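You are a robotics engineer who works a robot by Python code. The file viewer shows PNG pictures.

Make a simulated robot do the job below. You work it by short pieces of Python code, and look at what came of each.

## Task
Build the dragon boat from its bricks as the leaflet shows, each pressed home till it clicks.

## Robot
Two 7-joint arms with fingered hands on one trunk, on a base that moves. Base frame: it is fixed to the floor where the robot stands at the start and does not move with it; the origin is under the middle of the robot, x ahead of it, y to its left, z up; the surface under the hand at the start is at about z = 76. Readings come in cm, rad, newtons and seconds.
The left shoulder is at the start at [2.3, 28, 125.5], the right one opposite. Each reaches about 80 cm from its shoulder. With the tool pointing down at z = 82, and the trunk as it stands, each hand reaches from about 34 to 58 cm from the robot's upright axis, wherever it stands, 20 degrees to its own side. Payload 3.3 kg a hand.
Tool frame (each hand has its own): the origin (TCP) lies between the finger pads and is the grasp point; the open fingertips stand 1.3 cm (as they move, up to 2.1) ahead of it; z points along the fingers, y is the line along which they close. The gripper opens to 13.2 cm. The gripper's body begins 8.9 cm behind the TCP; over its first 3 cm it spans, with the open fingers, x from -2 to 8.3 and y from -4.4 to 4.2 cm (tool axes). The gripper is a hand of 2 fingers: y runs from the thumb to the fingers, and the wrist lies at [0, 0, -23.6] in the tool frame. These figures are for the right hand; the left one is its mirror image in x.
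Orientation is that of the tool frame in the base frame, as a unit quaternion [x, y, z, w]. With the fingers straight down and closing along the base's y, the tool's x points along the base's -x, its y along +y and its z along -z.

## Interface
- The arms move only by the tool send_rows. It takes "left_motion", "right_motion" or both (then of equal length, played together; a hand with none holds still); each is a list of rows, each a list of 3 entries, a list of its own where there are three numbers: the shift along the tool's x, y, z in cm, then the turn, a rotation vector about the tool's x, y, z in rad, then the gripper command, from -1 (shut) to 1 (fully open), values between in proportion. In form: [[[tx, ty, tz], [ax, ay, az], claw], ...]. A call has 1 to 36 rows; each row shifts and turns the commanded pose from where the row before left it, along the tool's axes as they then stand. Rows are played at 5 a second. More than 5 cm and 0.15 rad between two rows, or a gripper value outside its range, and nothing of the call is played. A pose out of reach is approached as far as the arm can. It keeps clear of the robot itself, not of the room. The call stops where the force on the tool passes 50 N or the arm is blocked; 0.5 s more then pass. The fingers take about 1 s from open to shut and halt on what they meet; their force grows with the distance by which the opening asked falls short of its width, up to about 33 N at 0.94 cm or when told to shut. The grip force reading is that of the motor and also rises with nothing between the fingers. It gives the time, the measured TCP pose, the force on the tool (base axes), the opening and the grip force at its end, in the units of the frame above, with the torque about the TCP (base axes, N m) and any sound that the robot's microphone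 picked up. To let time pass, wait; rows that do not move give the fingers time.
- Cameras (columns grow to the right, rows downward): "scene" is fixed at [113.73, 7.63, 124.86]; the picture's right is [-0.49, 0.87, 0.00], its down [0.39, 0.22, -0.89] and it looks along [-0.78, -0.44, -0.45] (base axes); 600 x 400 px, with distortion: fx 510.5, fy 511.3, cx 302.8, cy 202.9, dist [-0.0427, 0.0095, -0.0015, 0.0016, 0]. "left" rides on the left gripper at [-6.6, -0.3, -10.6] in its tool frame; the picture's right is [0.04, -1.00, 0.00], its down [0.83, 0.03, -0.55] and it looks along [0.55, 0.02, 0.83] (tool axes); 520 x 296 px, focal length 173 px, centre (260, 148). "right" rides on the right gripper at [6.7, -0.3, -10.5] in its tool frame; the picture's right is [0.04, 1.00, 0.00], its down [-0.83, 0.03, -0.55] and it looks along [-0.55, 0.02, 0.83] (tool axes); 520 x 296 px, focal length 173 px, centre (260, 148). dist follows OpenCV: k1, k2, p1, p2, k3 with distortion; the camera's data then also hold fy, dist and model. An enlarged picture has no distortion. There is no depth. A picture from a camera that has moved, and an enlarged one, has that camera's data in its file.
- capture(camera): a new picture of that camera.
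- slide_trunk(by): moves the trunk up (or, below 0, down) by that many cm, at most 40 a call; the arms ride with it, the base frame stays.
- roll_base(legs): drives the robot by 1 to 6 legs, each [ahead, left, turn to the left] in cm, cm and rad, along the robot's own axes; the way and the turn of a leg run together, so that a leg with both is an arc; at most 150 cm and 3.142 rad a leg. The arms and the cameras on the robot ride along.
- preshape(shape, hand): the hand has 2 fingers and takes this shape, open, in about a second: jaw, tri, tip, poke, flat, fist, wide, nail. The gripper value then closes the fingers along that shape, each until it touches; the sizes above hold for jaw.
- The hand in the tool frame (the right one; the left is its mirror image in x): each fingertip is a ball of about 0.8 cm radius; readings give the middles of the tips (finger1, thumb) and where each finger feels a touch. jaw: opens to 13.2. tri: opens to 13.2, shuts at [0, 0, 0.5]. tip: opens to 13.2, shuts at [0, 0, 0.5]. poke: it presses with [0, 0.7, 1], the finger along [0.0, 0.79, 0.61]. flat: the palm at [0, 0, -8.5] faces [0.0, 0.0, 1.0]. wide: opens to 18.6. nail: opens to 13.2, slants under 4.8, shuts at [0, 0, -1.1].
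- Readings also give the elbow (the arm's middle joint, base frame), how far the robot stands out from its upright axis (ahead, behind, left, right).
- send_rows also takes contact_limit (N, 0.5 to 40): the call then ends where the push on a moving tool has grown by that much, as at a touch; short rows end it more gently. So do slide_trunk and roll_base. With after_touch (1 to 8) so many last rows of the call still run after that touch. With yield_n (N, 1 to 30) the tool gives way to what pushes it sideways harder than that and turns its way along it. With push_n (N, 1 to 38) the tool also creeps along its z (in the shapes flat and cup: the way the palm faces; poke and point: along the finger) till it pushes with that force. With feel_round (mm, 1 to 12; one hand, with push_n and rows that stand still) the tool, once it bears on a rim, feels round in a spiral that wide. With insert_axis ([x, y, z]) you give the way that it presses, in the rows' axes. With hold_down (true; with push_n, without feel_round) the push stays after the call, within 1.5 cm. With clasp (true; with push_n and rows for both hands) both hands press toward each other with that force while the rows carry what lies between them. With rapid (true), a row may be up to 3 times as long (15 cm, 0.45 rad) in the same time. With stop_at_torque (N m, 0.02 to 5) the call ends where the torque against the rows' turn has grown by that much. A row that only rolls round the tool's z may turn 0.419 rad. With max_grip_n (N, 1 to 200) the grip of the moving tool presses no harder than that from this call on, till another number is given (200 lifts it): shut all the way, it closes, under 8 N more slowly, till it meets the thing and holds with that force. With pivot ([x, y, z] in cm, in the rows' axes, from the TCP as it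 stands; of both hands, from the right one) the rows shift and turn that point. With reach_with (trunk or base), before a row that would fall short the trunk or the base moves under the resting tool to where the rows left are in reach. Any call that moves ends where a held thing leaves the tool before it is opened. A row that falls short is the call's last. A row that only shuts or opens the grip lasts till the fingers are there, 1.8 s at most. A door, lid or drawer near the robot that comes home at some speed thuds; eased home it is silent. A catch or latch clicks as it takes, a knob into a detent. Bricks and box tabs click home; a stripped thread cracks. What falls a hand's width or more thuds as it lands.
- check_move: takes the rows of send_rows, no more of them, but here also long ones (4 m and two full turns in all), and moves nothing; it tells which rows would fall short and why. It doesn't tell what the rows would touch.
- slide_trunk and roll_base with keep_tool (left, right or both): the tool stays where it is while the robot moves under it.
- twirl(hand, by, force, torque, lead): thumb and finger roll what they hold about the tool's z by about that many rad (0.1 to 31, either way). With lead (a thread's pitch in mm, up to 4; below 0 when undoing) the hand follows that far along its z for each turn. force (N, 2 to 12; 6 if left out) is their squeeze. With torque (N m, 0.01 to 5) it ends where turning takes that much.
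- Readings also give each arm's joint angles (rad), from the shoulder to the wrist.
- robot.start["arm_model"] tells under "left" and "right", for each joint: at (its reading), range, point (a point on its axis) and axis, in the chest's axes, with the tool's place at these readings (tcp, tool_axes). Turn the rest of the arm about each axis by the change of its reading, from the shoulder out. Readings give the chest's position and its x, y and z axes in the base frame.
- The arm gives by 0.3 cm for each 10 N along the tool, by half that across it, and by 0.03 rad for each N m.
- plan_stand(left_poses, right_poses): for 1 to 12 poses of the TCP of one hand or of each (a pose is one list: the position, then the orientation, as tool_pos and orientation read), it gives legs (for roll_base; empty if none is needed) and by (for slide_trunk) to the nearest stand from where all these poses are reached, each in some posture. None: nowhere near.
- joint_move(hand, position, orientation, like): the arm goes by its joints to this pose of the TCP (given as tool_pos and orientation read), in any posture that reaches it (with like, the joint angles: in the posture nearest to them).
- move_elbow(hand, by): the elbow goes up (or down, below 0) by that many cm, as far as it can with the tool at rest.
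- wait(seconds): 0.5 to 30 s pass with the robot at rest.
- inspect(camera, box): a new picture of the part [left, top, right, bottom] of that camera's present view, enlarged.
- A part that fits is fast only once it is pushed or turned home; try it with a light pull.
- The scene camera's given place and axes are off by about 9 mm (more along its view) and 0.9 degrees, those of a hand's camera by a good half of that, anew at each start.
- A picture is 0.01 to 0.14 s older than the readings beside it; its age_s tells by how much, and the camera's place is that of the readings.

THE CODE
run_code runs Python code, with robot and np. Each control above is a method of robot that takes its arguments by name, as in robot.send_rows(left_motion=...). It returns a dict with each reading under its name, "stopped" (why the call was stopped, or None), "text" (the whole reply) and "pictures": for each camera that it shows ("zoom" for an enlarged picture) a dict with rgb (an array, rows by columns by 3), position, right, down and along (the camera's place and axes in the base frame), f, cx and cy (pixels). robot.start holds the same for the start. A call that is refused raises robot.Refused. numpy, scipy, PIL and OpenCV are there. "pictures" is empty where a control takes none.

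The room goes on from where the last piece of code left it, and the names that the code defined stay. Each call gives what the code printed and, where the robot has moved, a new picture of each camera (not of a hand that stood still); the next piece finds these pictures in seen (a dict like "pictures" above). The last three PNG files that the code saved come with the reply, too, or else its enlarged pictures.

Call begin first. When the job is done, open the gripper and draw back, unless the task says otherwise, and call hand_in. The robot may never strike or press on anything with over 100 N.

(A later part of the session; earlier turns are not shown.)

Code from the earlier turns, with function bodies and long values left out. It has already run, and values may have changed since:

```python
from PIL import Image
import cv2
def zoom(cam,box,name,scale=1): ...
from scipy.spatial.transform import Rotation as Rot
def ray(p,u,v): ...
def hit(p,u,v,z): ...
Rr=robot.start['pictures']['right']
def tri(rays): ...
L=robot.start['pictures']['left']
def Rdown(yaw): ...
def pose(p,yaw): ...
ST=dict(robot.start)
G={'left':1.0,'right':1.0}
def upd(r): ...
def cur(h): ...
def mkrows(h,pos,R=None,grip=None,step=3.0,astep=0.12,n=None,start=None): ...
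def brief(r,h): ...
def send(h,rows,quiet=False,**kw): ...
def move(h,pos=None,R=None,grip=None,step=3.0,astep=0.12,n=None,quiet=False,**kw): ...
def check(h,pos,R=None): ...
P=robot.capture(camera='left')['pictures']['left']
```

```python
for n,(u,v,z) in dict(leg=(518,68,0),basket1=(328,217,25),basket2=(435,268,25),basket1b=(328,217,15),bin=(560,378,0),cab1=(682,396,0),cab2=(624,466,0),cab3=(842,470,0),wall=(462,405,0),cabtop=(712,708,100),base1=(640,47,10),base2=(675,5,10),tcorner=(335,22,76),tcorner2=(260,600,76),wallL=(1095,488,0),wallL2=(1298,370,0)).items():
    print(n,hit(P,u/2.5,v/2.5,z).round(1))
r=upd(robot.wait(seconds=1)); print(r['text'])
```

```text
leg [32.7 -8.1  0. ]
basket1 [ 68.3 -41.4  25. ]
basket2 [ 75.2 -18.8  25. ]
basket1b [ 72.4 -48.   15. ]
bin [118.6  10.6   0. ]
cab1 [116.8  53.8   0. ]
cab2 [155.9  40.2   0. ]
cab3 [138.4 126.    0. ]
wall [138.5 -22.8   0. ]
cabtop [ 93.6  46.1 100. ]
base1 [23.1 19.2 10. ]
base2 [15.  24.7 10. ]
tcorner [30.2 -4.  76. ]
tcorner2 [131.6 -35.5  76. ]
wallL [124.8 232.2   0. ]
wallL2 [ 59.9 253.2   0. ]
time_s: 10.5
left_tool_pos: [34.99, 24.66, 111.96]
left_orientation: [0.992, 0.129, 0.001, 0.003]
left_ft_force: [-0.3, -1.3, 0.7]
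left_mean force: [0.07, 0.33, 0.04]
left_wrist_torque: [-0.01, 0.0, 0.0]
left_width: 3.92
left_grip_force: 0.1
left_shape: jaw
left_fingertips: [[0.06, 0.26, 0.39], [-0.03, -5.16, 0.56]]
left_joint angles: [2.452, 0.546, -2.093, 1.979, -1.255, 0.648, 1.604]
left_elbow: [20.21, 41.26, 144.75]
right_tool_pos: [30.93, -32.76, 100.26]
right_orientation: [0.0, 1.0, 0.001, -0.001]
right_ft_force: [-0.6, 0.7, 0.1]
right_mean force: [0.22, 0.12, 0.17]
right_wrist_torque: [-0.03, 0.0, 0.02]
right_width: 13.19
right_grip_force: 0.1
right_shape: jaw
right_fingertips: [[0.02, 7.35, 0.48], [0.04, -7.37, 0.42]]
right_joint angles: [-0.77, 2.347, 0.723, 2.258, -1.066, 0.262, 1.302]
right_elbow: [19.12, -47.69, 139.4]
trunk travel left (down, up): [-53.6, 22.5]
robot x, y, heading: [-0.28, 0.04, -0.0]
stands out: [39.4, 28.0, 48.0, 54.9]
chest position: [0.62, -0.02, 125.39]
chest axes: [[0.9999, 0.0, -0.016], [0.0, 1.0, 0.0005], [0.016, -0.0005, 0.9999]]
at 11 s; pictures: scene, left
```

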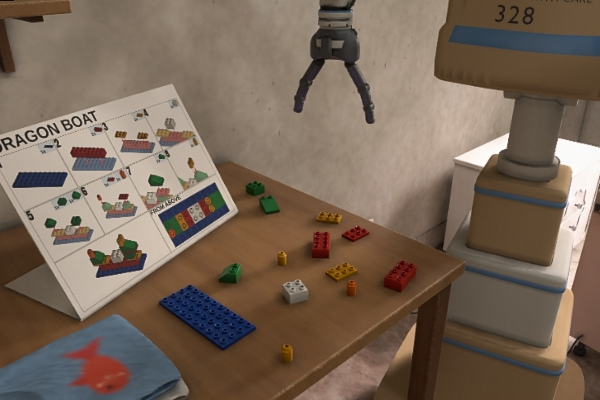

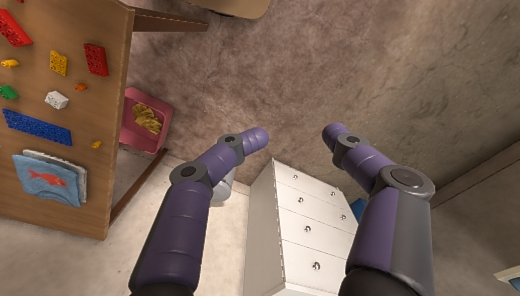

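```python
def grip(h,g,n=1,quiet=False,**kw):
    r=send(h,[[[0,0,0],[0,0,0],float(g)]]*n,quiet,**kw); 
    if not quiet: print('  tips',r[h+'_fingertips'])
    return r
r=grip('left',-1); print(r['text'])
r=grip('left',-1,3)
r=grip('left',0,1)
r=grip('left',-0.5,1)
r=grip('left',-1,1)
```

```text
left t 13.2 p [ 34.99  24.66 111.96] ypr [-1.6518e+02 -1.6000e-01 -3.3000e-01] F [-0.3, 0.0, 0.1] w 0.0 gf 17.5 stop: None {'left_mean force': [0.12, 0.06, 0.29], 'right_mean force': [0.43, 0.33, 0.08], "left joints allow a turn about the tool's z of": [4.712, -1.396]}
  tips [[0.02, 0.49, 0.62], [0.02, -0.91, 0.49]]
time_s: 13.2
left_tool_pos: [34.99, 24.66, 111.96]
left_orientation: [0.992, 0.129, 0.001, 0.003]
left_ft_force: [-0.3, 0.0, 0.1]
left_mean force: [0.12, 0.06, 0.29]
left_wrist_torque: [0.02, 0.0, -0.01]
left_width: 0.0
left_grip_force: 17.5
left_shape: jaw
left_fingertips: [[0.02, 0.49, 0.62], [0.02, -0.91, 0.49]]
left_joint angles: [2.45, 0.546, -2.093, 1.979, -1.255, 0.648, 1.604]
left_elbow: [20.21, 41.26, 144.75]
right_tool_pos: [30.93, -32.76, 100.26]
right_orientation: [-0.001, 1.0, 0.001, -0.001]
right_ft_force: [1.1, -1.0, 0.0]
right_mean force: [0.43, 0.33, 0.08]
right_wrist_torque: [0.0, 0.02, -0.03]
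right_width: 13.19
right_grip_force: 0.2
right_shape: jaw
right_fingertips: [[0.02, 7.35, 0.48], [0.04, -7.37, 0.42]]
right_joint angles: [-0.77, 2.347, 0.723, 2.258, -1.066, 0.262, 1.302]
right_elbow: [19.12, -47.69, 139.4]
left joints allow a turn about the tool's z of: [4.712, -1.396]
trunk travel left (down, up): [-53.6, 22.5]
robot x, y, heading: [-0.28, 0.04, -0.0]
stands out: [39.4, 28.0, 48.0, 54.9]
chest position: [0.62, -0.02, 125.39]
chest axes: [[0.9999, 0.0, -0.016], [0.0, 1.0, 0.0005], [0.016, -0.0005, 0.9999]]
left t 14.0 p [ 34.99  24.66 111.96] ypr [-1.6518e+02 -1.6000e-01 -3.3000e-01] F [0.0, 0.1, 0.3] w 0.0 gf 33.2 stop: None {'left_mean force': [0.07, -0.03, 0.05], 'right_mean force': [0.09, -0.11, 0.18], "left joints allow a turn about the tool's z of": [4.712, -1.396]}
  tips [[0.04, 0.35, 0.44], [-0.02, -0.53, 0.34]]
left t 15.0 p [ 34.99  24.66 111.96] ypr [-1.6518e+02 -1.6000e-01 -3.3000e-01] F [0.0, -0.3, -0.4] w 6.54 gf 0.1 stop: None {'left_mean force': [0.07, 0.12, -0.1], 'right_mean force': [-0.05, 0.11, 0.16], "left joints allow a turn about the tool's z of": [4.712, -1.396]}
  tips [[-0.08, 3.99, 0.57], [0.05, -4.11, 0.54]]
left t 16.3 p [ 34.99  24.66 111.96] ypr [-1.6518e+02 -1.6000e-01 -3.3000e-01] F [-0.1, 0.5, 0.0] w 3.26 gf 0.1 stop: None {'left_mean force': [-0.04, -0.2, -0.03], 'right_mean force': [0.31, -0.16, 0.0], "left joints allow a turn about the tool's z of": [4.712, -1.396]}
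  tips [[-0.01, 2.37, 0.47], [0.02, -2.4, 0.43]]
left t 18.2 p [ 34.99  24.66 111.96] ypr [-1.6518e+02 -1.6000e-01 -3.3000e-01] F [-0.5, 0.6, 0.0] w 0.01 gf 33.1 stop: None {'left_mean force': [0.13, 0.0, -0.09], 'right_mean force': [0.12, 0.07, 0.22], "left joints allow a turn about the tool's z of": [4.712, -1.396]}
  tips [[-0.05, 0.4, 0.54], [-0.01, -0.59, 0.37]]
at 18 s; pictures: scene, left
```

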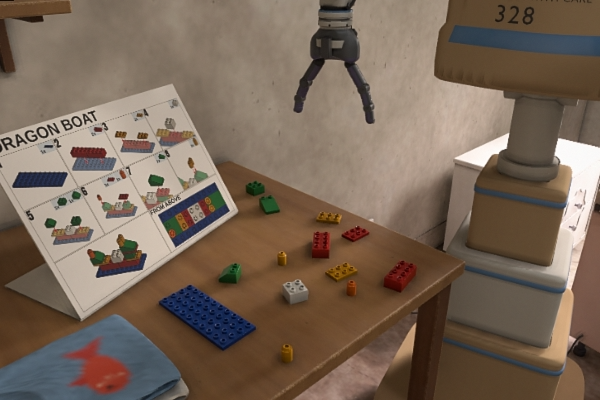

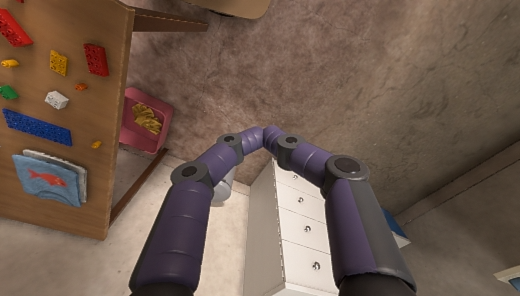

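```python
import time
D=np.radians
r=move('right',[33,-32,86],Rdown(0),grip=1.0)
r=grip('right',1.0,2)
P=robot.capture(camera='right')['pictures']['right']
Image.fromarray(P['rgb']).resize((1300,740),Image.LANCZOS).save('a.png')
print({k:v for k,v in P.items() if k!='rgb'})
```

```text
right t 19.7 p [ 32.87 -32.23  86.35] ypr [ 0.11  0.23 -0.  ] F [0.1, 0.6, 0.8] w 13.19 gf 0.1 stop: None {'right hand out of reach, approached as far as the arm can': 'row 5 (row 5: joint 1, 2 at its end (1 is at the shoulder); short by 0.4 cm and 0.0 rad)', "right joints allow a turn about the tool's z of": [1.745, -4.189]}
right t 21.0 p [ 32.82 -32.1   86.61] ypr [0.11 0.11 0.11] F [0.0, -0.6, -0.4] w 13.19 gf 0.0 stop: None {'left_mean force': [-0.11, -0.1, -0.03], 'right_mean force': [0.06, 0.1, -0.03], "right joints allow a turn about the tool's z of": [1.745, -4.189]}
  tips [[0.02, 7.35, 0.48], [0.04, -7.37, 0.42]]
{'position': array([ 26.1 , -32.38,  97.1 ]), 'right': array([-0.0407,  0.9992,  0.0012]), 'down': array([0.8345, 0.0333, 0.55  ]), 'along': array([ 0.5496,  0.0234, -0.8351]), 'f': 172.7, 'cx': 260.0, 'cy': 148.0, 'age_s': 0.037}
at 21 s; pictures: scene, right, a.png
```

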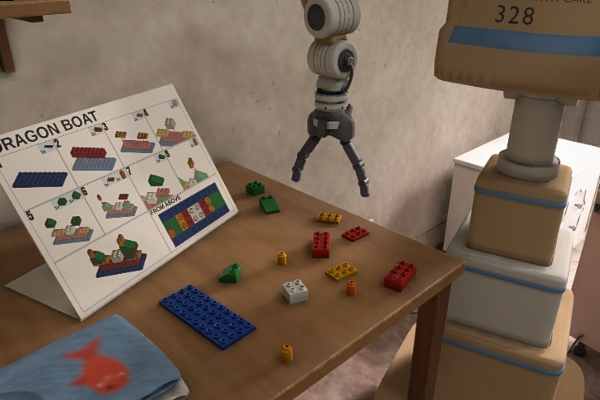

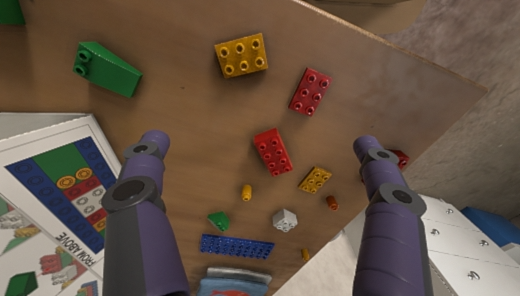

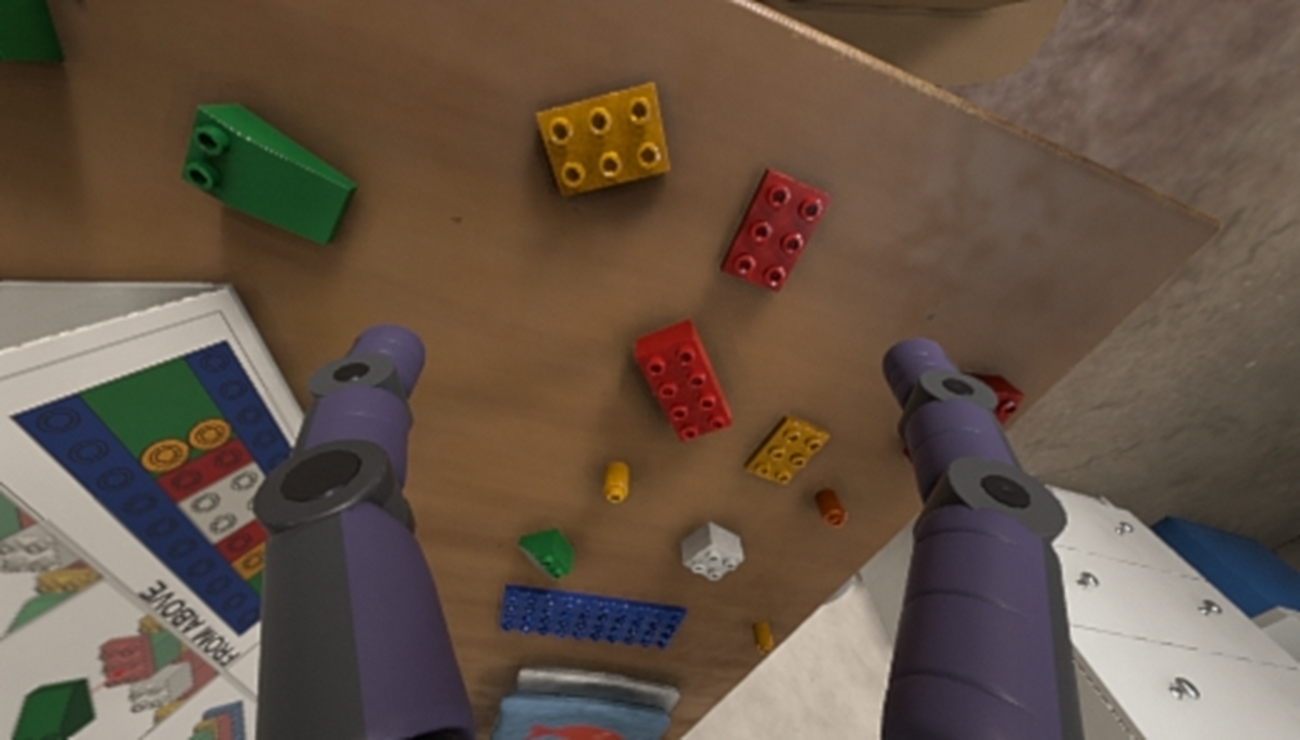

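```python
from scipy.optimize import least_squares
AM=robot.start['arm_model']
def fk_chest(h,q):
    m=AM[h];R=np.eye(3);t=np.zeros(3);pts=[]
    for i in range(7):
        a=np.array(m['axis'][i]);a/=np.linalg.norm(a);p=np.array(m['point'][i])
        pts.append(R@p+t)
        Ri=cv2.Rodrigues(a*(q[i]-m['at'][i]))[0]
        t=t+R@(p-Ri@p);R=R@Ri
    return R@np.array(m['tcp'])+t,R@np.array(m['tool_axes']).T,pts
def chest(): return np.array(ST['chest position']),np.array(ST['chest axes']).T
def fk(h,q,ch=None):
    c,A=ch or chest();p,R,pts=fk_chest(h,q)
    return c+A@p,A@R,[c+A@x for x in pts]
p,R,pts=fk('right',ST['right_joint angles']);print(p,R.round(3),ST['right_tool_pos'],ST['right_joint angles'],pts[3],ST['right_elbow'],ST['chest position'])
def ik(h,pos,Rm,q0,ch=None,w=0.3):
    rg=np.array(AM[h]['range']);mid=rg.mean(1);half=(rg[:,1]-rg[:,0])/2
    Rm=Rm.as_matrix()
    def f(q):
        p,R,_=fk(h,q,ch)
        return np.r_[(p-pos)*3,cv2.Rodrigues(R@Rm.T)[0].ravel()*100,w*((q-mid)/half)**3]
    s=least_squares(f,np.clip(q0,rg[:,0]+1e-3,rg[:,1]-1e-3),bounds=(rg[:,0],rg[:,1]),max_nfev=60)
    return s.x,np.linalg.norm(s.fun[:6])/3,np.min(np.minimum(s.x-rg[:,0],rg[:,1]-s.x))
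rng=np.random.default_rng(0)
def iks(h,pos,Rm,ch=None,n=14):
    rg=np.array(AM[h]['range']);out=[]
    for i in range(n):
        q,e,m=ik(h,np.array(pos,float),Rm,rng.uniform(rg[:,0],rg[:,1]),ch)
        if e<0.2 and not any(np.abs(q-o[0]).max()<0.25 for o in out): out.append((q,m))
    return sorted(out,key=lambda o:-o[1])
for dz in (0,-10,-20):
  c,A=chest();ch=(c+[0,0,dz],A)
  for pos in ([24,-56,77],[30,-48,77],[28,-34,77],[45,-30,77]):
    for q,m in iks('right',pos,Rdown(0),ch):
        print(dz,pos,q.round(2),round(m,2),fk('right',q,ch)[2][3].round(0))
```

```text
[ 32.50419256 -31.89654007  86.90635354] [[-1.     0.001  0.002]
 [ 0.001  1.    -0.   ]
 [-0.002 -0.    -1.   ]] [32.82, -32.1, 86.61] [-1.15, 2.553, 0.489, 2.032, -0.674, -0.021, 1.243] [ 26.17051761 -42.81100109 133.1329775 ] [26.42, -43.13, 132.88] [0.67, 0.02, 125.4]
0 [24, -56, 77] [ 1.34  1.36 -2.13  1.52 -0.77 -0.01  0.17] 0.43 [ 10. -56. 122.]
0 [24, -56, 77] [ 0.26  1.32 -0.73  1.45 -1.08 -0.19 -0.04] 0.39 [  7. -56. 117.]
0 [24, -56, 77] [ 1.38  0.34  2.19  1.47  1.01 -0.14  1.31] 0.38 [ 28. -40. 118.]
0 [24, -56, 77] [ 0.24  0.14  1.14  1.53 -0.66 -1.81 -2.07] 0.2 [ 10. -35.  98.]
0 [30, -48, 77] [ 0.95  1.17 -1.47  1.53 -1.06 -0.21  0.29] 0.4 [ 14. -54. 118.]
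0 [30, -48, 77] [ 1.33 -0.    2.03  1.52  1.1  -0.23  1.62] 0.36 [ 30. -30. 117.]
0 [30, -48, 77] [ 1.52  1.09 -2.36  1.59 -0.73 -0.04  0.5 ] 0.21 [ 17. -53. 123.]
0 [30, -48, 77] [ 0.22  0.04  0.84  1.61 -0.54 -1.82 -1.88] 0.19 [ 10. -31.  98.]
0 [30, -48, 77] [ 1.61  0.24  2.53  1.6   0.61 -0.    1.31] 0.04 [ 30. -36. 124.]
0 [28, -34, 77] [ 1.16  0.94 -1.81  1.88 -1.07 -0.4   0.86] 0.4 [ 20. -50. 117.]
0 [28, -34, 77] [ 0.98  0.96 -1.55  1.86 -1.19 -0.45  0.81] 0.27 [ 18. -50. 115.]
0 [28, -34, 77] [-0.07 -0.08  0.33  1.94 -0.19 -1.84 -1.72] 0.17 [  3. -26.  96.]
0 [28, -34, 77] [ 1.56 -0.3   2.46  1.91  0.71 -0.29  1.65] 0.1 [ 31. -21. 123.]
0 [45, -30, 77] [ 1.32  0.41 -1.93  0.97 -1.05  0.06  0.62] 0.42 [ 29. -37. 117.]
0 [45, -30, 77] [ 0.48  0.02  0.06  1.19 -0.04 -1.67 -1.59] 0.34 [ 18. -29. 101.]
0 [45, -30, 77] [ 1.43  0.37 -2.24  1.05 -0.86  0.21  0.81] 0.33 [ 30. -36. 120.]
0 [45, -30, 77] [ 1.11  0.42 -1.34  0.82 -1.29 -0.32  0.31] 0.18 [ 27. -37. 114.]
0 [45, -30, 77] [ 1.39 -0.29  2.12  1.01  0.96  0.14  2.32] 0.11 [ 30. -22. 119.]
0 [45, -30, 77] [ 1.01  0.39 -1.02  0.76 -1.36 -0.56  0.16] 0.11 [ 26. -37. 112.]
0 [45, -30, 77] [ 1.18 -0.33  1.55  0.86  1.24 -0.21  2.65] 0.07 [ 29. -21. 114.]
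-10 [24, -56, 77] [-0.56  1.92 -0.2   1.8  -0.73  0.13  0.35] 0.59 [ 10. -55. 122.]
-10 [24, -56, 77] [1.83 0.38 2.16 1.78 0.86 0.09 1.01] 0.4 [ 28. -41. 120.]
-10 [24, -56, 77] [ 1.64  0.29  1.98  1.74  1.14 -0.01  1.12] 0.33 [ 29. -39. 116.]
-10 [24, -56, 77] [ 0.82  1.56 -1.14  1.72 -1.24 -0.06  0.15] 0.23 [  5. -57. 114.]
-10 [30, -48, 77] [1.83 0.09 2.25 1.85 0.84 0.06 1.26] 0.32 [ 31. -33. 121.]
-10 [30, -48, 77] [ 1.54  1.3  -1.87  1.79 -1.24 -0.08  0.48] 0.22 [ 13. -55. 114.]
-10 [30, -48, 77] [-0.94  2.15  0.18  1.86 -0.68  0.1   0.68] 0.21 [ 17. -52. 123.]
-10 [28, -34, 77] [ 1.64  0.99 -2.05  2.17 -1.19 -0.21  1.13] 0.28 [ 20. -51. 115.]
-10 [28, -34, 77] [ 1.92 -0.29  2.48  2.19  0.72 -0.15  1.46] 0.08 [ 30. -21. 123.]
-10 [28, -34, 77] [-1.13  2.39  0.48  2.19 -0.75 -0.15  1.2 ] 0.02 [ 23. -47. 122.]
-10 [45, -30, 77] [ 1.65  0.5  -2.1   1.32 -1.1   0.18  0.85] 0.37 [ 29. -39. 116.]
-10 [45, -30, 77] [ 1.44  0.54 -1.65  1.21 -1.38 -0.06  0.67] 0.08 [ 28. -40. 112.]
-10 [45, -30, 77] [ 1.76 -0.33  2.34  1.37  0.9   0.29  2.06] 0.07 [ 30. -20. 118.]
-20 [24, -56, 77] [2.12 0.29 1.97 1.92 0.88 0.31 0.93] 0.58 [ 26. -39. 118.]
-20 [24, -56, 77] [-0.05  2.   -0.37  1.9  -1.02  0.27  0.34] 0.44 [  6. -55. 117.]
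-20 [24, -56, 77] [2.46 0.47 2.27 1.95 0.29 0.39 0.75] 0.3 [ 20. -43. 124.]
-20 [24, -56, 77] [-0.27  2.27 -0.52  1.94 -0.56  0.37  0.48] 0.29 [  9. -51. 122.]
-20 [24, -56, 77] [ 0.24  1.74 -0.33  1.85 -1.43  0.13  0.24] 0.04 [  4. -57. 110.]
-20 [30, -48, 77] [-0.53  2.08  0.19  1.97 -1.03  0.25  0.66] 0.44 [ 12. -53. 117.]
-20 [30, -48, 77] [2.12 0.03 2.12 1.98 0.86 0.29 1.18] 0.43 [ 28. -31. 119.]
-20 [30, -48, 77] [-0.5   2.27 -0.04  1.99 -0.75  0.31  0.73] 0.3 [ 14. -50. 120.]
-20 [30, -48, 77] [ 2.21  1.3  -2.26  1.92 -1.44  0.12  0.57] 0.02 [ 11. -55. 110.]
-20 [28, -34, 77] [ 2.12  0.99 -2.19  2.34 -1.26  0.1   1.27] 0.18 [ 18. -51. 113.]
-20 [28, -34, 77] [-0.77  2.32  0.55  2.34 -0.95  0.12  1.29] 0.17 [ 19. -48. 119.]
-20 [28, -34, 77] [ 2.3  -0.31  2.46  2.35  0.69  0.13  1.37] 0.09 [ 25. -20. 122.]
-20 [45, -30, 77] [ 1.95  0.5  -2.19  1.46 -1.17  0.37  0.93] 0.3 [ 28. -40. 113.]
-20 [45, -30, 77] [ 2.05 -0.33  2.4   1.51  0.93  0.47  1.99] 0.07 [ 28. -20. 116.]
at 21 s; pictures: none, as the robot has not moved
```

```python
r=move('right',[32,-30,102],Rdown(0))
q0=np.array(ST['right_joint angles'])
q1,e,m=ik('right',np.array([32,-30,102.]),Rdown(0),np.array([1.6,1.0,-2.1,1.9,-1.1,-0.3,1.0]))
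print(q0,q1.round(2),e,m)
for s in np.linspace(0,1,9):
    p,R,pts=fk('right',q0+(q1-q0)*s);print(p.round(0),pts[3].round(0),pts[5].round(0))
```

```text
right t 22.6 p [ 31.9  -29.85 101.62] ypr [-0.23 -0.23  0.23] F [-0.1, 0.1, -0.1] w 13.19 gf 0.2 stop: None {"right joints allow a turn about the tool's z of": [1.571, -4.363]}
[-0.771  2.438  0.782  2.239 -1.044  0.312  1.389] [ 2.24  0.77 -2.16  2.2  -1.22  0.31  1.34] 0.0002588898622293651 0.24578438662797075
[ 31. -30. 102.] [ 20. -45. 141.] [ 31. -30. 125.]
[ 32. -39. 105.] [ 12. -50. 142.] [ 29. -39. 128.]
[ 29. -43. 104.] [  5. -54. 138.] [ 25. -46. 128.]
[ 28. -41. 102.] [  3. -56. 132.] [ 24. -48. 124.]
[ 29. -35. 100.] [  4. -57. 126.] [ 25. -46. 120.]
[ 30. -28.  99.] [ 10. -56. 123.] [ 28. -41. 119.]
[ 29. -24.  99.] [ 16. -54. 125.] [ 30. -36. 120.]
[ 30. -24. 100.] [ 20. -51. 130.] [ 32. -32. 122.]
[ 32. -30. 102.] [ 21. -47. 138.] [ 32. -30. 126.]
at 23 s; pictures: scene, right
```

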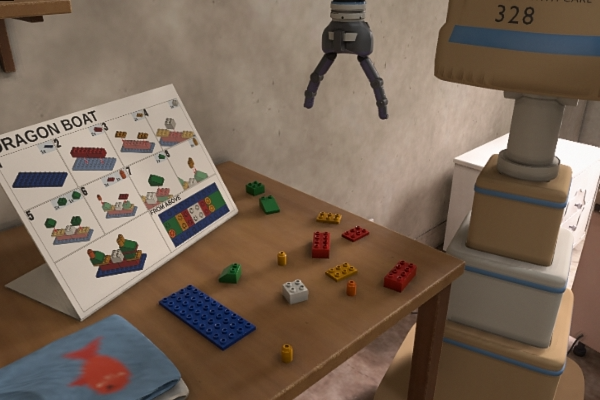

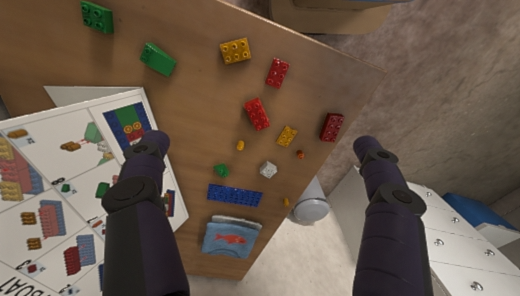

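```python
r=upd(robot.joint_move(hand='right',position=[32,-30,102],orientation=[0,1,0,0],like=list(map(float,q1))))
brief(r,'right');print(r['right_joint angles'])
r=move('right',[32,-32,84],Rdown(0))
r=grip('right',1.0,2);print(r['right_joint angles'])
def proj(p,X):
    X=np.atleast_2d(X)-p['position']
    z=X@p['along'];x=X@p['right']/z;y=X@p['down']/z
    if p.get('dist') is not None:
        k1,k2,p1,p2,k3=p['dist'];r2=x*x+y*y;c=1+k1*r2+k2*r2*r2+k3*r2**3
        x,y=x*c+2*p1*x*y+p2*(r2+2*x*x),y*c+p1*(r2+2*y*y)+2*p2*x*y
    return np.c_[p['cx']+p['f']*x,p['cy']+p.get('fy',p['f'])*y]
P=robot.capture(camera='right')['pictures']['right']
u,v=proj(P,[28,-34.5,76.5])[0];print(u,v)
z=zoom('right',[int(u-44),int(v-25),int(u+44),int(v+25)],'a.png',2)
print({k:v for k,v in z.items() if k!='rgb'},z['rgb'].shape)
```

```text
Traceback (most recent call last):
  File "code15", line 1, in <module>
    r=upd(robot.joint_move(hand='right',position=[32,-30,102],orientation=[0,1,0,0],like=list(map(float,q1))))
          ~~~~~~~~~~~~~~~~^^^^^^^^^^^^^^^^^^^^^^^^^^^^^^^^^^^^^^^^^^^^^^^^^^^^^^^^^^^^^^^^^^^^^^^^^^^^^^^^^^^
Refused: it found no way there; nothing moved
at 23 s; pictures: scene
```

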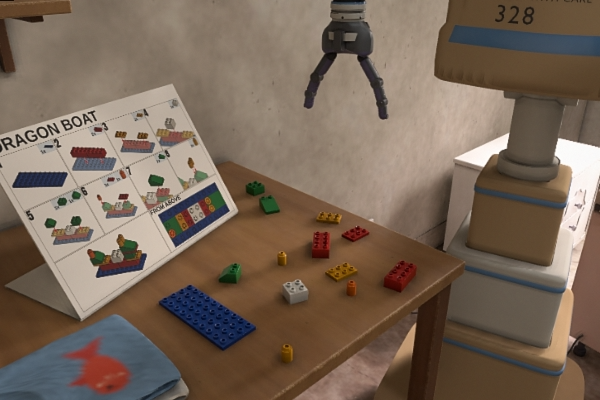

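```python
for pos in ([34,-36,95],[38,-30,97],[28,-42,100],[40,-25,100]):
    q1,e,m=ik('right',np.array(pos,float),Rdown(0),np.array([1.6,1.0,-2.1,1.9,-1.1,-0.3,1.0]))
    path=np.array([fk('right',q0+(q1-q0)*s)[0] for s in np.linspace(0,1,9)])
    print(pos,q1.round(2),round(m,2),path.min(0).round(0),path.max(0).round(0))
    try:
        r=upd(robot.joint_move(hand='right',position=pos,orientation=[0,1,0,0],like=list(map(float,q1))))
        brief(r,'right');print(r['right_joint angles']);break
    except robot.Refused as ex: print(ex)
```

```text
[34, -36, 95] [ 2.    0.93 -2.17  2.01 -1.23  0.12  1.03] 0.23 [ 28. -46.  93.] [ 34. -30. 104.]
right t 27.0 p [ 34.02 -36.03  95.01] ypr [ 0.11 -0.11  0.11] F [1.0, 0.0, 0.2] w 13.19 gf 0.0 stop: None 
[1.95, 0.956, -2.073, 2.028, -1.297, 0.098, 1.031]
at 27 s; pictures: scene, right
```

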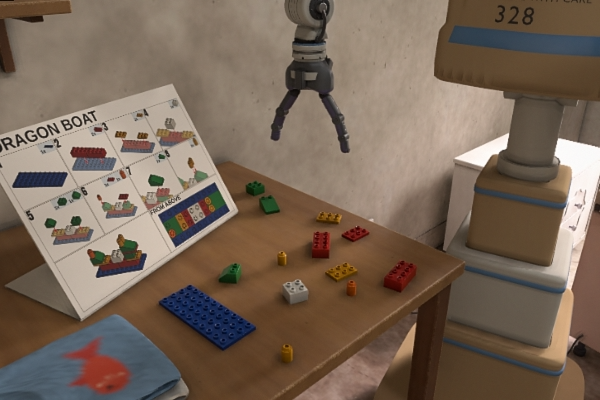

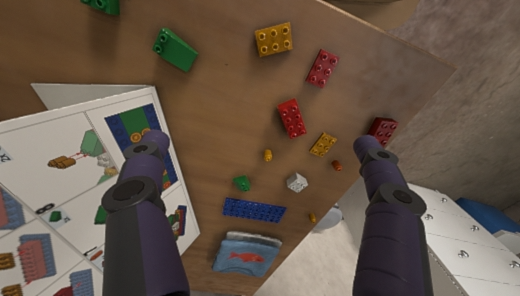

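```python
r=move('right',[30,-33,83],Rdown(0))
r=grip('right',1.0,2);print(r['right_joint angles'])
def proj(p,X):
    X=np.atleast_2d(X)-p['position']
    z=X@p['along'];x=X@p['right']/z;y=X@p['down']/z
    if p.get('dist') is not None:
        k1,k2,p1,p2,k3=p['dist'];r2=x*x+y*y;c=1+k1*r2+k2*r2*r2+k3*r2**3
        x,y=x*c+2*p1*x*y+p2*(r2+2*x*x),y*c+p1*(r2+2*y*y)+2*p2*x*y
    return np.c_[p['cx']+p['f']*x,p['cy']+p.get('fy',p['f'])*y]
P=robot.capture(camera='right')['pictures']['right']
u,v=proj(P,[28,-34.5,76.5])[0];print(u,v)
z=zoom('right',[int(u-60),int(v-34),int(u+60),int(v+34)],'a.png',2)
print({k:v for k,v in z.items() if k!='rgb'},z['rgb'].shape)
print({k:v for k,v in P.items() if k!='rgb'})
```

```text
right t 28.5 p [ 29.84 -32.97  82.97] ypr [0.11 0.   0.11] F [-0.5, 0.4, -0.2] w 13.19 gf 0.0 stop: None {"right joints allow a turn about the tool's z of": [1.92, -4.189]}
right t 28.9 p [ 29.86 -32.96  83.01] ypr [0.11 0.   0.23] F [0.2, 0.8, -0.2] w 13.19 gf 0.1 stop: None {'left_mean force': [-0.09, -0.01, 0.02], 'right_mean force': [-0.33, -0.36, -0.05], "right joints allow a turn about the tool's z of": [1.92, -4.189]}
  tips [[0.02, 7.35, 0.48], [0.04, -7.37, 0.42]]
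[1.58, 0.869, -2.149, 2.023, -1.035, -0.246, 1.084]
244.41145000645759 90.36164124877135
{'position': array([ 23.3 , -33.23,  93.59]), 'right': array([-0.0409,  0.9992,  0.0032]), 'down': array([0.8317, 0.0323, 0.5543]), 'along': array([ 0.5537,  0.0254, -0.8323]), 'f': 748.5, 'cx': 329.3, 'cy': 399.3, 'age_s': 0.041} (296, 520, 3)
{'position': array([ 23.3 , -33.23,  93.59]), 'right': array([-0.0409,  0.9992,  0.0032]), 'down': array([0.8317, 0.0323, 0.5543]), 'along': array([ 0.5537,  0.0254, -0.8323]), 'f': 172.7, 'cx': 260.0, 'cy': 148.0, 'age_s': 0.041}
at 29 s; pictures: scene, right, a.png
```

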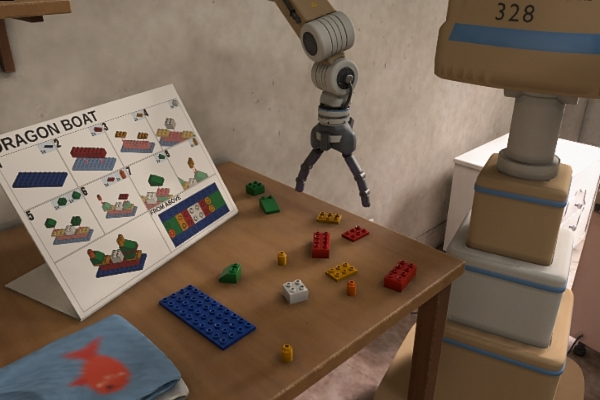

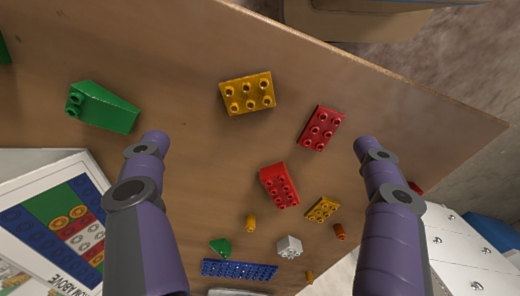

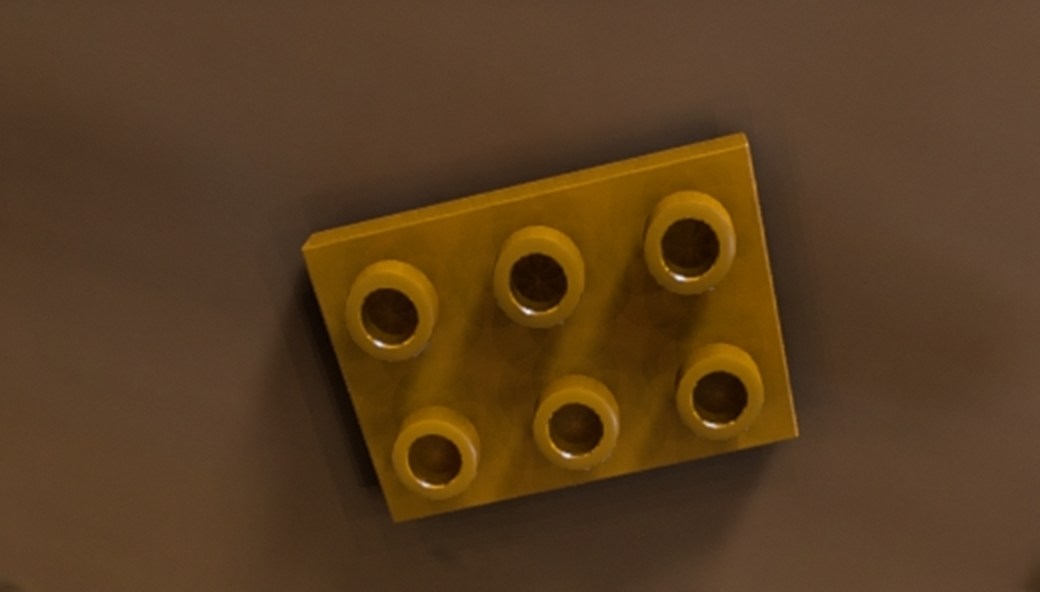

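```python
def snap(cam,X,rad,P=None):
    """zoomed picture round 3D point X covering radius rad (cm)"""
    if P is None: P=robot.capture(camera=cam)['pictures'][cam]
    H,W=P['rgb'].shape[:2]
    X=np.array(X,float)
    if (X-P['position'])@P['along']<2: return None
    c=np.array([[a,b,cz] for a in(-1,0,1) for b in(-1,0,1) for cz in(-.45,.45)],float);c[:,:2]/=np.maximum(1,np.linalg.norm(c[:,:2],axis=1))[:,None]
    uv=proj(P,X+c*rad);lo=uv.min(0);hi=uv.max(0);m=(lo+hi)/2
    if not(0<m[0]<W and 0<m[1]<H): return None
    w=max(hi[0]-lo[0],(hi[1]-lo[1])*W/H,W/6);w=min(w,W);h=w*H/W
    l=int(np.clip(m[0]-w/2,0,W-w));t=int(np.clip(m[1]-h/2,0,H-h))
    z=robot.inspect(camera=cam,box=[l,t,min(W,int(l+w)),min(H,int(t+h))])['pictures']['zoom']
    z=dict(z);z['cam']=cam;z['tips']=ST.get(cam+'_fingertips');z['t']=ST['time_s']
    return z
rough=dict(yelA=[28,-34.4,76.5],redpl=[31.7,-26.3,76.5],red1=[40.3,-30,77],slope3=[29.7,-48,77])
CAL=[]
def calview():
    grip('right',G['right'],3,quiet=True)
    P=robot.capture(camera='right')['pictures']['right']
    d={}
    for k,X in rough.items():
        z=snap('right',X,3.9,P)
        if z: d[k]=z
    CAL.append(dict(P=P,z=d,q=ST['right_joint angles'],pose=cur('right')))
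    print(len(CAL),list(d),ST['right_tool_pos'],ST['right_joint angles'])
calview()
for pos,yaw in [([30,-30,82],-45),([33,-31,82],-90),([33,-29,88],-20),([33,-31,82],45),([32,-30,83],90),([33,-30,82],135),([31,-31,83],180),([32,-30,89],200)]:
    p0,R0=cur('right')
    r=move('right',pos,Rdown(D(yaw)),quiet=True)
    if r['stopped']: print(r['stopped']);break
    calview()
def sheet(ims,name,cols=3,w=520):
    ims=[cv2.resize(np.asarray(i),(w,int(w*296/520)),interpolation=cv2.INTER_AREA) for i in ims]
    while len(ims)%cols: ims.append(np.zeros_like(ims[0]))
    Image.fromarray(np.vstack([np.hstack(ims[i:i+cols]) for i in range(0,len(ims),cols)])).save(name)
sheet([c['P']['rgb'] for c in CAL],'a.png')
```

```text
1 ['yelA', 'redpl', 'red1', 'slope3'] [29.86, -32.97, 83.02] [1.58, 0.869, -2.149, 2.023, -1.035, -0.246, 1.086]
2 ['yelA', 'redpl', 'red1', 'slope3'] [30.14, -30.04, 81.93] [1.522, 0.77, -2.082, 2.011, -1.086, -0.272, 1.976]
3 ['yelA', 'redpl', 'red1', 'slope3'] [32.77, -31.0, 81.94] [1.489, 0.785, -2.007, 1.883, -1.105, -0.213, 2.634]
4 ['yelA', 'redpl', 'red1', 'slope3'] [33.17, -28.99, 88.1] [1.73, 0.728, -2.089, 2.028, -1.145, -0.087, 1.602]
5 ['yelA', 'redpl', 'red1'] [32.98, -30.87, 81.98] [1.569, 0.745, -2.142, 1.878, -1.012, -0.173, 0.295]
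6 ['yelA', 'redpl', 'red1'] [31.95, -30.04, 82.98] [1.6, 0.737, -2.161, 1.96, -1.021, -0.202, -0.4]
7 ['yelA', 'redpl', 'red1'] [33.07, -30.21, 82.19] [1.606, 0.705, -2.185, 1.901, -0.991, -0.171, -1.216]
8 ['yelA', 'redpl', 'slope3'] [30.89, -30.71, 82.94] [1.613, 0.771, -2.185, 2.0, -1.009, -0.218, -1.986]
9 ['yelA', 'redpl', 'red1', 'slope3'] [32.27, -30.21, 88.94] [1.791, 0.766, -2.143, 2.082, -1.126, -0.077, -2.229]
at 50 s; pictures: scene, right, a.png
```

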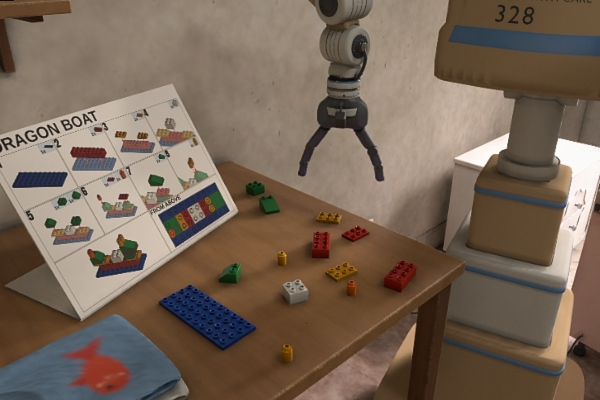

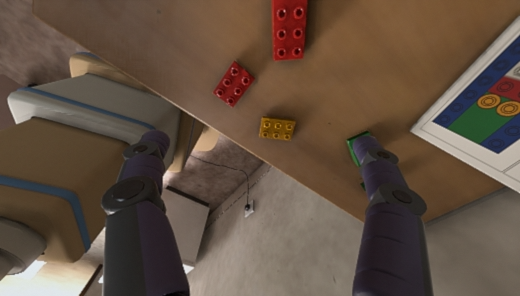

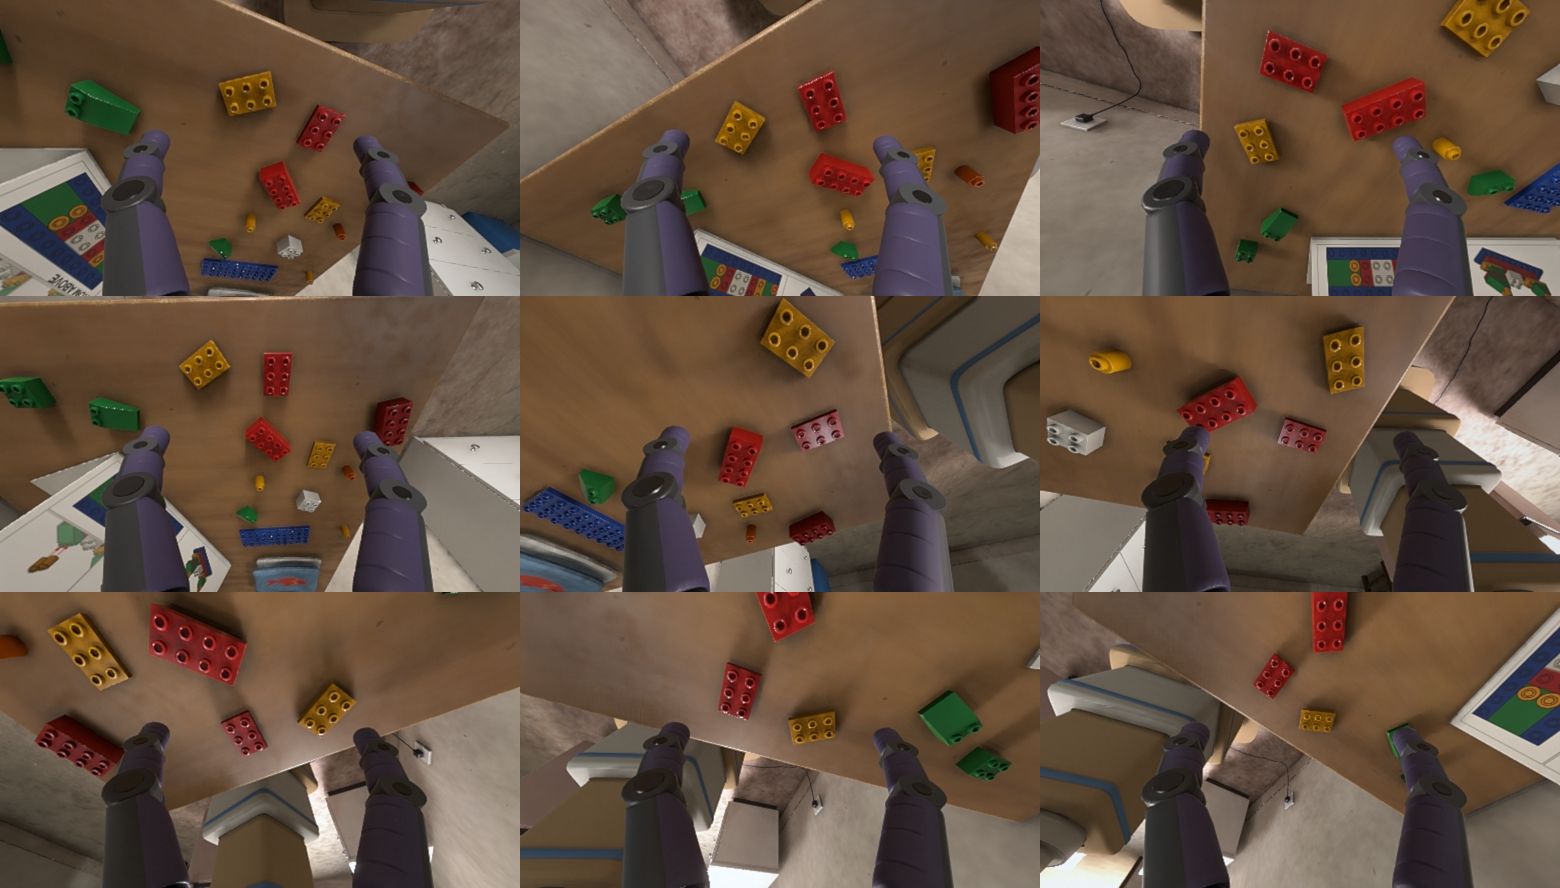

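```python
src=r'''
import numpy as np, cv2
from scipy.spatial.transform import Rotation as Rot
from scipy.optimize import least_squares
from scipy.ndimage import map_coordinates
DIM=dict(p=1.6,gap=0.02,H=1.92,h=0.64,ro=0.48,ri=0.30,sh=0.36,lip=0.4,rr=0.78)
KINDS=dict(blue=(10,4,'h','box'),b24=(4,2,'H','box'),p23=(3,2,'h','box'),b22=(2,2,'H','box'),s2=(2,2,'H','slope'),s3=(3,2,'H','slope'),rnd=(1,1,'H','round'))
def model(kind,d=None):
    """local: origin at bottom centre, x length; slope: studs at -x end. returns edge pts,tangents,tags, solids"""
    d=d or DIM
    nx,ny,hk,sh=KINDS[kind];p=d['p'];h=d[hk];a=nx*p/2-d['gap'];b=ny*p/2-d['gap']
    P=[];T=[];tag=[]
    def seg(A,B,t,n):
        A=np.array(A,float);B=np.array(B,float)
        for s in (np.arange(n)+.5)/n*.9+.05: P.append(A+(B-A)*s);T.append((B-A)/np.linalg.norm(B-A));tag.append(t)
    def circ(c,r,t,n=16):
        for th in (np.arange(n)+.5)/n*2*np.pi:
            P.append([c[0]+r*np.cos(th),c[1]+r*np.sin(th),c[2]]);T.append([-np.sin(th),np.cos(th),0]);tag.append(t)
    planes=None;cyl=[];nv=6 if hk=='H' else 2
    if sh=='round':
        circ([0,0,h],d['rr'],0,28);circ([0,0,0],d['rr'],1,28);cyl.append((0,0,d['rr'],0,h));studs=[(0,0)]
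    else:
        planes=[([1,0,0],a),([-1,0,0],a),([0,1,0],b),([0,-1,0],b),([0,0,1],h),([0,0,-1],0)]
        for s in(-1,1):
            seg([-a,s*b,0],[a,s*b,0],1,6*nx);seg([s*a,-b,0],[s*a,b,0],1,6*ny)
        if sh=='box':
            for s in(-1,1):
                seg([-a,s*b,h],[a,s*b,h],0,6*nx);seg([s*a,-b,h],[s*a,b,h],0,6*ny)
                for s2 in(-1,1): seg([s*a,s2*b,0],[s*a,s2*b,h],2,nv)
            studs=[((i-(nx-1)/2)*p,(j-(ny-1)/2)*p) for i in range(nx) for j in range(ny)]
        else:
            x1=-nx*p/2+p;l=d['lip']
            n=np.array([h-l,0,a-x1]);n/=np.linalg.norm(n);planes.append((n,n@[a,0,l]))
            seg([-a,-b,h],[-a,b,h],0,12);seg([a,-b,l],[a,b,l],0,12);seg([x1,-b,h],[x1,b,h],0,8)
            for s in(-1,1):
                seg([-a,s*b,h],[x1,s*b,h],0,6);seg([x1,s*b,h],[a,s*b,l],0,6*(nx-1)+2)
                seg([-a,s*b,0],[-a,s*b,h],2,6);seg([a,s*b,0],[a,s*b,l],2,2)
            studs=[(-(nx-1)/2*p,(j-.5)*p) for j in range(2)]
    for x,y in studs:
        circ([x,y,h+d['sh']],d['ri'],3);circ([x,y,h+d['sh']],d['ro'],4);circ([x,y,h],d['ro'],5,12)
        cyl.append((x,y,d['ro'],h,h+d['sh']))
    return dict(P=np.array(P),T=np.array(T),tag=np.array(tag),planes=planes,cyl=cyl,kind=kind,h=h,studs=np.array([[x,y,h+d['sh']] for x,y in studs]))
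def occl(m,X,o,eps=0.012):
    """X,o in the part's frame: is segment X->o blocked by the part"""
    Dv=o-X;out=np.zeros(len(X),bool)
    if m['planes']:
        t0=np.zeros(len(X));t1=np.ones(len(X))
        for n,c in m['planes']:
            n=np.array(n,float);num=(c-eps)-X@n;den=Dv@n;den=np.where(np.abs(den)<1e-9,1e-9,den);t=num/den
            t1=np.where(den>0,np.minimum(t1,t),t1);t0=np.where(den<0,np.maximum(t0,t),t0)
        out|=t0<t1
    A=Dv[:,0]**2+Dv[:,1]**2+1e-12;dz=np.where(np.abs(Dv[:,2])<1e-9,1e-9,Dv[:,2])
    for x,y,r,z0,z1 in m['cyl']:
        px=X[:,0]-x;py=X[:,1]-y;B=px*Dv[:,0]+py*Dv[:,1];C=px*px+py*py-(r-eps)**2;ds=B*B-A*C
        sq=np.sqrt(np.maximum(ds,0));ta=(z0-eps*(z0>0)+eps*(z0==0)-X[:,2])/dz;tb=(z1-eps-X[:,2])/dz
        t0=np.maximum.reduce([(-B-sq)/A,np.minimum(ta,tb),np.zeros(len(X))]);t1=np.minimum.reduce([(-B+sq)/A,np.maximum(ta,tb),np.ones(len(X))])
        out|=(ds>0)&(t0<t1)
    return out
def Rp(v):
    """v=[x,y,z,yaw,rx,ry] tilt about base axes"""
    c,s=np.cos(v[3]),np.sin(v[3]);R=np.array([[c,-s,0],[s,c,0],[0,0,1]])
    if len(v)>4: R=cv2.Rodrigues(np.array([v[4],v[5],0.]))[0]@R
    return R
def camcorr(z,dl):
    """dl: tx ty tz (cam axes), rot vec (cam axes), rel f"""
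    A=np.array([z['right'],z['down'],z['along']],float).T
    U,_,V=np.linalg.svd(A);A=U@V
    o=np.array(z['position'],float)+A@dl[:3];A=A@cv2.Rodrigues(np.array(dl[3:6],float))[0]
    k=1+(dl[6] if len(dl)>6 else 0)
    out=dict(z);out.update(position=o,right=A[:,0],down=A[:,1],along=A[:,2],f=z['f']*k,fy=z.get('fy',z['f'])*k);return out
def prj(p,X):
    X=X-p['position'];z=X@p['along']
    return np.c_[p['cx']+p['f']*(X@p['right'])/z,p['cy']+p.get('fy',p['f'])*(X@p['down'])/z]
def feat(z,sig):
    c=z.setdefault('_c',{})
    if sig not in c:
        im=np.sqrt(z['rgb'].astype(np.float32)+4)*16
        im=cv2.GaussianBlur(im,(0,0),sig)
        c[sig]=(cv2.Sobel(im,cv2.CV_32F,1,0,ksize=3)/8,cv2.Sobel(im,cv2.CV_32F,0,1,ksize=3)/8)
    return c[sig]
def samp(g,U):
    sh=U.shape[:-1];U=U.reshape(-1,1,2).astype(np.float32)-0.5
    out=[cv2.remap(g,U[i:i+30000,:,0],U[i:i+30000,:,1],cv2.INTER_LINEAR,borderValue=0) for i in range(0,len(U),30000)]
    return np.concatenate(out).reshape(sh+(3,))
def fingermask(z):
    c=z.setdefault('_c',{})
    if 'fm' not in c:
        hsv=cv2.cvtColor(cv2.GaussianBlur(z['rgb'],(0,0),1.5),cv2.COLOR_RGB2HSV)
        m=((hsv[...,0]>122)&(hsv[...,0]<160)&(hsv[...,1]>35)).astype(np.uint8)
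        m=cv2.morphologyEx(m,cv2.MORPH_OPEN,np.ones((5,5),np.uint8))
        c['fm']=cv2.dilate(m,np.ones((11,11),np.uint8))>0
    return c['fm']
def visible(m,v,cam,others=()):
    R=Rp(v);X=m['P']@R.T+v[:3];o=cam['position']
    vis=~occl(m,m['P'],R.T@(o-v[:3]))
    for m2,v2 in others:
        R2=Rp(v2);vis&=~occl(m2,(X-v2[:3])@R2,R2.T@(o-v2[:3]),eps=0.03)
    uv=prj(cam,X);H,W=cam['rgb'].shape[:2]
    vis&=(uv[:,0]>4)&(uv[:,0]<W-4)&(uv[:,1]>4)&(uv[:,1]<H-4)&((X-o)@cam['along']>1)
    fm=fingermask(cam);i=np.where(vis)[0];vis[i]&=~fm[uv[i,1].astype(int),uv[i,0].astype(int)]
    t=prj(cam,X+0.01*m['T']@R.T)-uv;t/=np.linalg.norm(t,axis=1)[:,None]+1e-12
    return vis,uv,np.c_[-t[:,1],t[:,0]]
def measure(m,v,cam,rng_cm,others=(),sig=1.0,tags=None):
    vis,uv,n=visible(m,v,cam,others)
    if tags is not None: vis&=np.isin(m['tag'],tags)
    i=np.where(vis)[0];uv=uv[i];n=n[i]
    sc=cam['f']/max(1,((v[:3]-cam['position'])@cam['along']))
    if len(i)==0: return i,uv,n,np.zeros(0),sc
    R=max(2.5,rng_cm*sc);s=np.arange(-np.ceil(R),np.ceil(R)+.01,.5)
    U=uv[:,None]+n[:,None]*s[None,:,None];gx,gy=feat(cam,sig)
    ax,ay=samp(gx,U),samp(gy,U)
    g=np.linalg.norm(ax*n[:,None,0:1]+ay*n[:,None,1:2],axis=2)
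    gt=np.linalg.norm(-ax*n[:,None,1:2]+ay*n[:,None,0:1],axis=2)
    pk=np.zeros_like(g,bool);pk[:,1:-1]=(g[:,1:-1]>=g[:,:-2])&(g[:,1:-1]>g[:,2:])
    sco=np.where(pk&(gt<0.7*g),np.sqrt(g)*np.exp(-.5*(s/(R*.8))**2),0);k=sco.argmax(1);r=np.arange(len(i));k=np.clip(k,1,len(s)-2)
    a,b,c=g[r,k-1],g[r,k],g[r,k+1];off=s[k]+.5*np.clip(.5*(a-c)/(a-2*b+c-1e-9),-.5,.5)
    ok=(sco[r,k]>0)&(b>1.5);w=np.clip(b/7,0,1)
    return i[ok],(uv+n*off[:,None])[ok],n[ok],w[ok],sc
def score(m,v,cam,i,sig):
    R=Rp(v);X=m['P'][i]@R.T+v[:3];uv=prj(cam,X);t=prj(cam,X+0.01*m['T'][i]@R.T)-uv;t/=np.linalg.norm(t,axis=1)[:,None]+1e-12
    gx,gy=feat(cam,sig);ax,ay=samp(gx,uv),samp(gy,uv)
    g=np.linalg.norm(-ax*t[:,1:2]+ay*t[:,0:1],axis=1);gt=np.linalg.norm(ax*t[:,0:1]+ay*t[:,1:2],axis=1)
    return np.mean(np.sqrt(g+.5)-np.sqrt(gt+.5))
def coarse(m,v,cams,rxy=0.9,ryaw=0.15,others=(),st=0.15):
    v=np.array(v,float);ii=[np.where(visible(m,v,c,others)[0]&(m['tag']!=5))[0] for c in cams]
    ii=[i[::max(1,len(i)//150)] for i in ii]
    best=(-9,v)
    for dy in (np.arange(-ryaw,ryaw+1e-6,0.07) if ryaw>0 else [0]):
        for a in np.arange(-rxy,rxy+1e-6,st):
            for b in np.arange(-rxy,rxy+1e-6,st):
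                w=v.copy();w[0]+=a;w[1]+=b;w[3]+=dy
                s=sum(score(m,w,c,i,2.0) for c,i in zip(cams,ii) if len(i)>5)
                if s>best[0]: best=(s,w)
    return best[1]
def fit(m,v,cams,free=(0,1,3),rngs=(.2,.12,.08,.05,.04),others=(),tags=None,prior=None):
    v=np.array(v,float);free=list(free)
    if len(v)==4: v=np.r_[v,0,0]
    for rg in rngs:
        M=[measure(m,v,c,rg,others,tags=tags) for c in cams]
        def res(x,weighted=True):
            w=v.copy();w[free]=x;R=Rp(w);o=[]
            for c,(i,uv,n,wt,sc) in zip(cams,M):
                if len(i): o.append(((prj(c,m['P'][i]@R.T+w[:3])-uv)*n).sum(1)*(wt if weighted else 1/sc))
            if prior is not None and weighted: o.append(np.tile((w-prior[0])/prior[1]*0.3,10))
            return np.concatenate(o)
        s=least_squares(res,v[free],loss='cauchy',f_scale=max(.7,rg*M[0][4]*.25),x_scale=1.0,max_nfev=20)
        v[free]=s.x
    r=res(s.x,False)
    return v,dict(n=len(r),med=round(float(np.median(np.abs(r))),4))
def overlay(cam,parts,scale=2,col=(0,255,255)):
    im=cv2.resize(cam['rgb'],None,fx=scale,fy=scale,interpolation=cv2.INTER_CUBIC)
    im=(255*(im/255.)**0.75).astype(np.uint8)
    for k,(m,v) in enumerate(parts):
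        v=np.array(v,float)
        vis,uv,n=visible(m,v,cam,[(a,np.array(b,float)) for j,(a,b) in enumerate(parts) if j!=k])
        for p in uv[vis]: cv2.circle(im,(int((p[0]*scale-.5)*8),int((p[1]*scale-.5)*8)),8,col,-1,cv2.LINE_AA,3)
    return im
'''
open('bf.py','w').write(src)
import importlib,sys
sys.path.insert(0,'.')
import bf;importlib.reload(bf)
KIND=dict(blue='blue',red1='b24',red2='b24',yelA='p23',yelB='p23',redpl='p23',white='b22',green22='b22',slope2='s2',slope3='s3',orange='rnd',yr1='rnd',yr2='rnd')
MOD={k:bf.model(k) for k in bf.KINDS}
P=CAL[0]['P']
def yawof(P,a,b,z):
    d=hit(P,*b,z)-hit(P,*a,z);return np.arctan2(d[1],d[0]),(hit(P,*b,z)+hit(P,*a,z))/2,np.linalg.norm(d)
z=CAL[0]['z']['yelA']
print(yawof(P,(219,84),(270,72),76.6),yawof(P,(318,105),(300,146),76.6),yawof(P,(261,171),(278,209),77.9),yawof(P,(66,112),(128,135),76.5))
sheet([CAL[0]['z'][k]['rgb'] for k in rough],'a.png',2)
```

```text
(np.float64(1.827736023062614), array([ 26.85470825, -34.5272261 ,  76.6       ]), np.float64(4.915534337649467)) (np.float64(-0.19485346040620158), array([ 31.64451238, -27.54526182,  76.6       ]), np.float64(5.103148934708971)) (np.float64(0.37055960865670656), array([ 40.58176718, -31.1361977 ,  77.9       ]), np.float64(7.57476239446495)) (np.float64(1.1315158358264912), array([ 32.22649024, -50.38626884,  76.5       ]), np.float64(5.949869860828522))
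at 50 s; pictures: a.png
```

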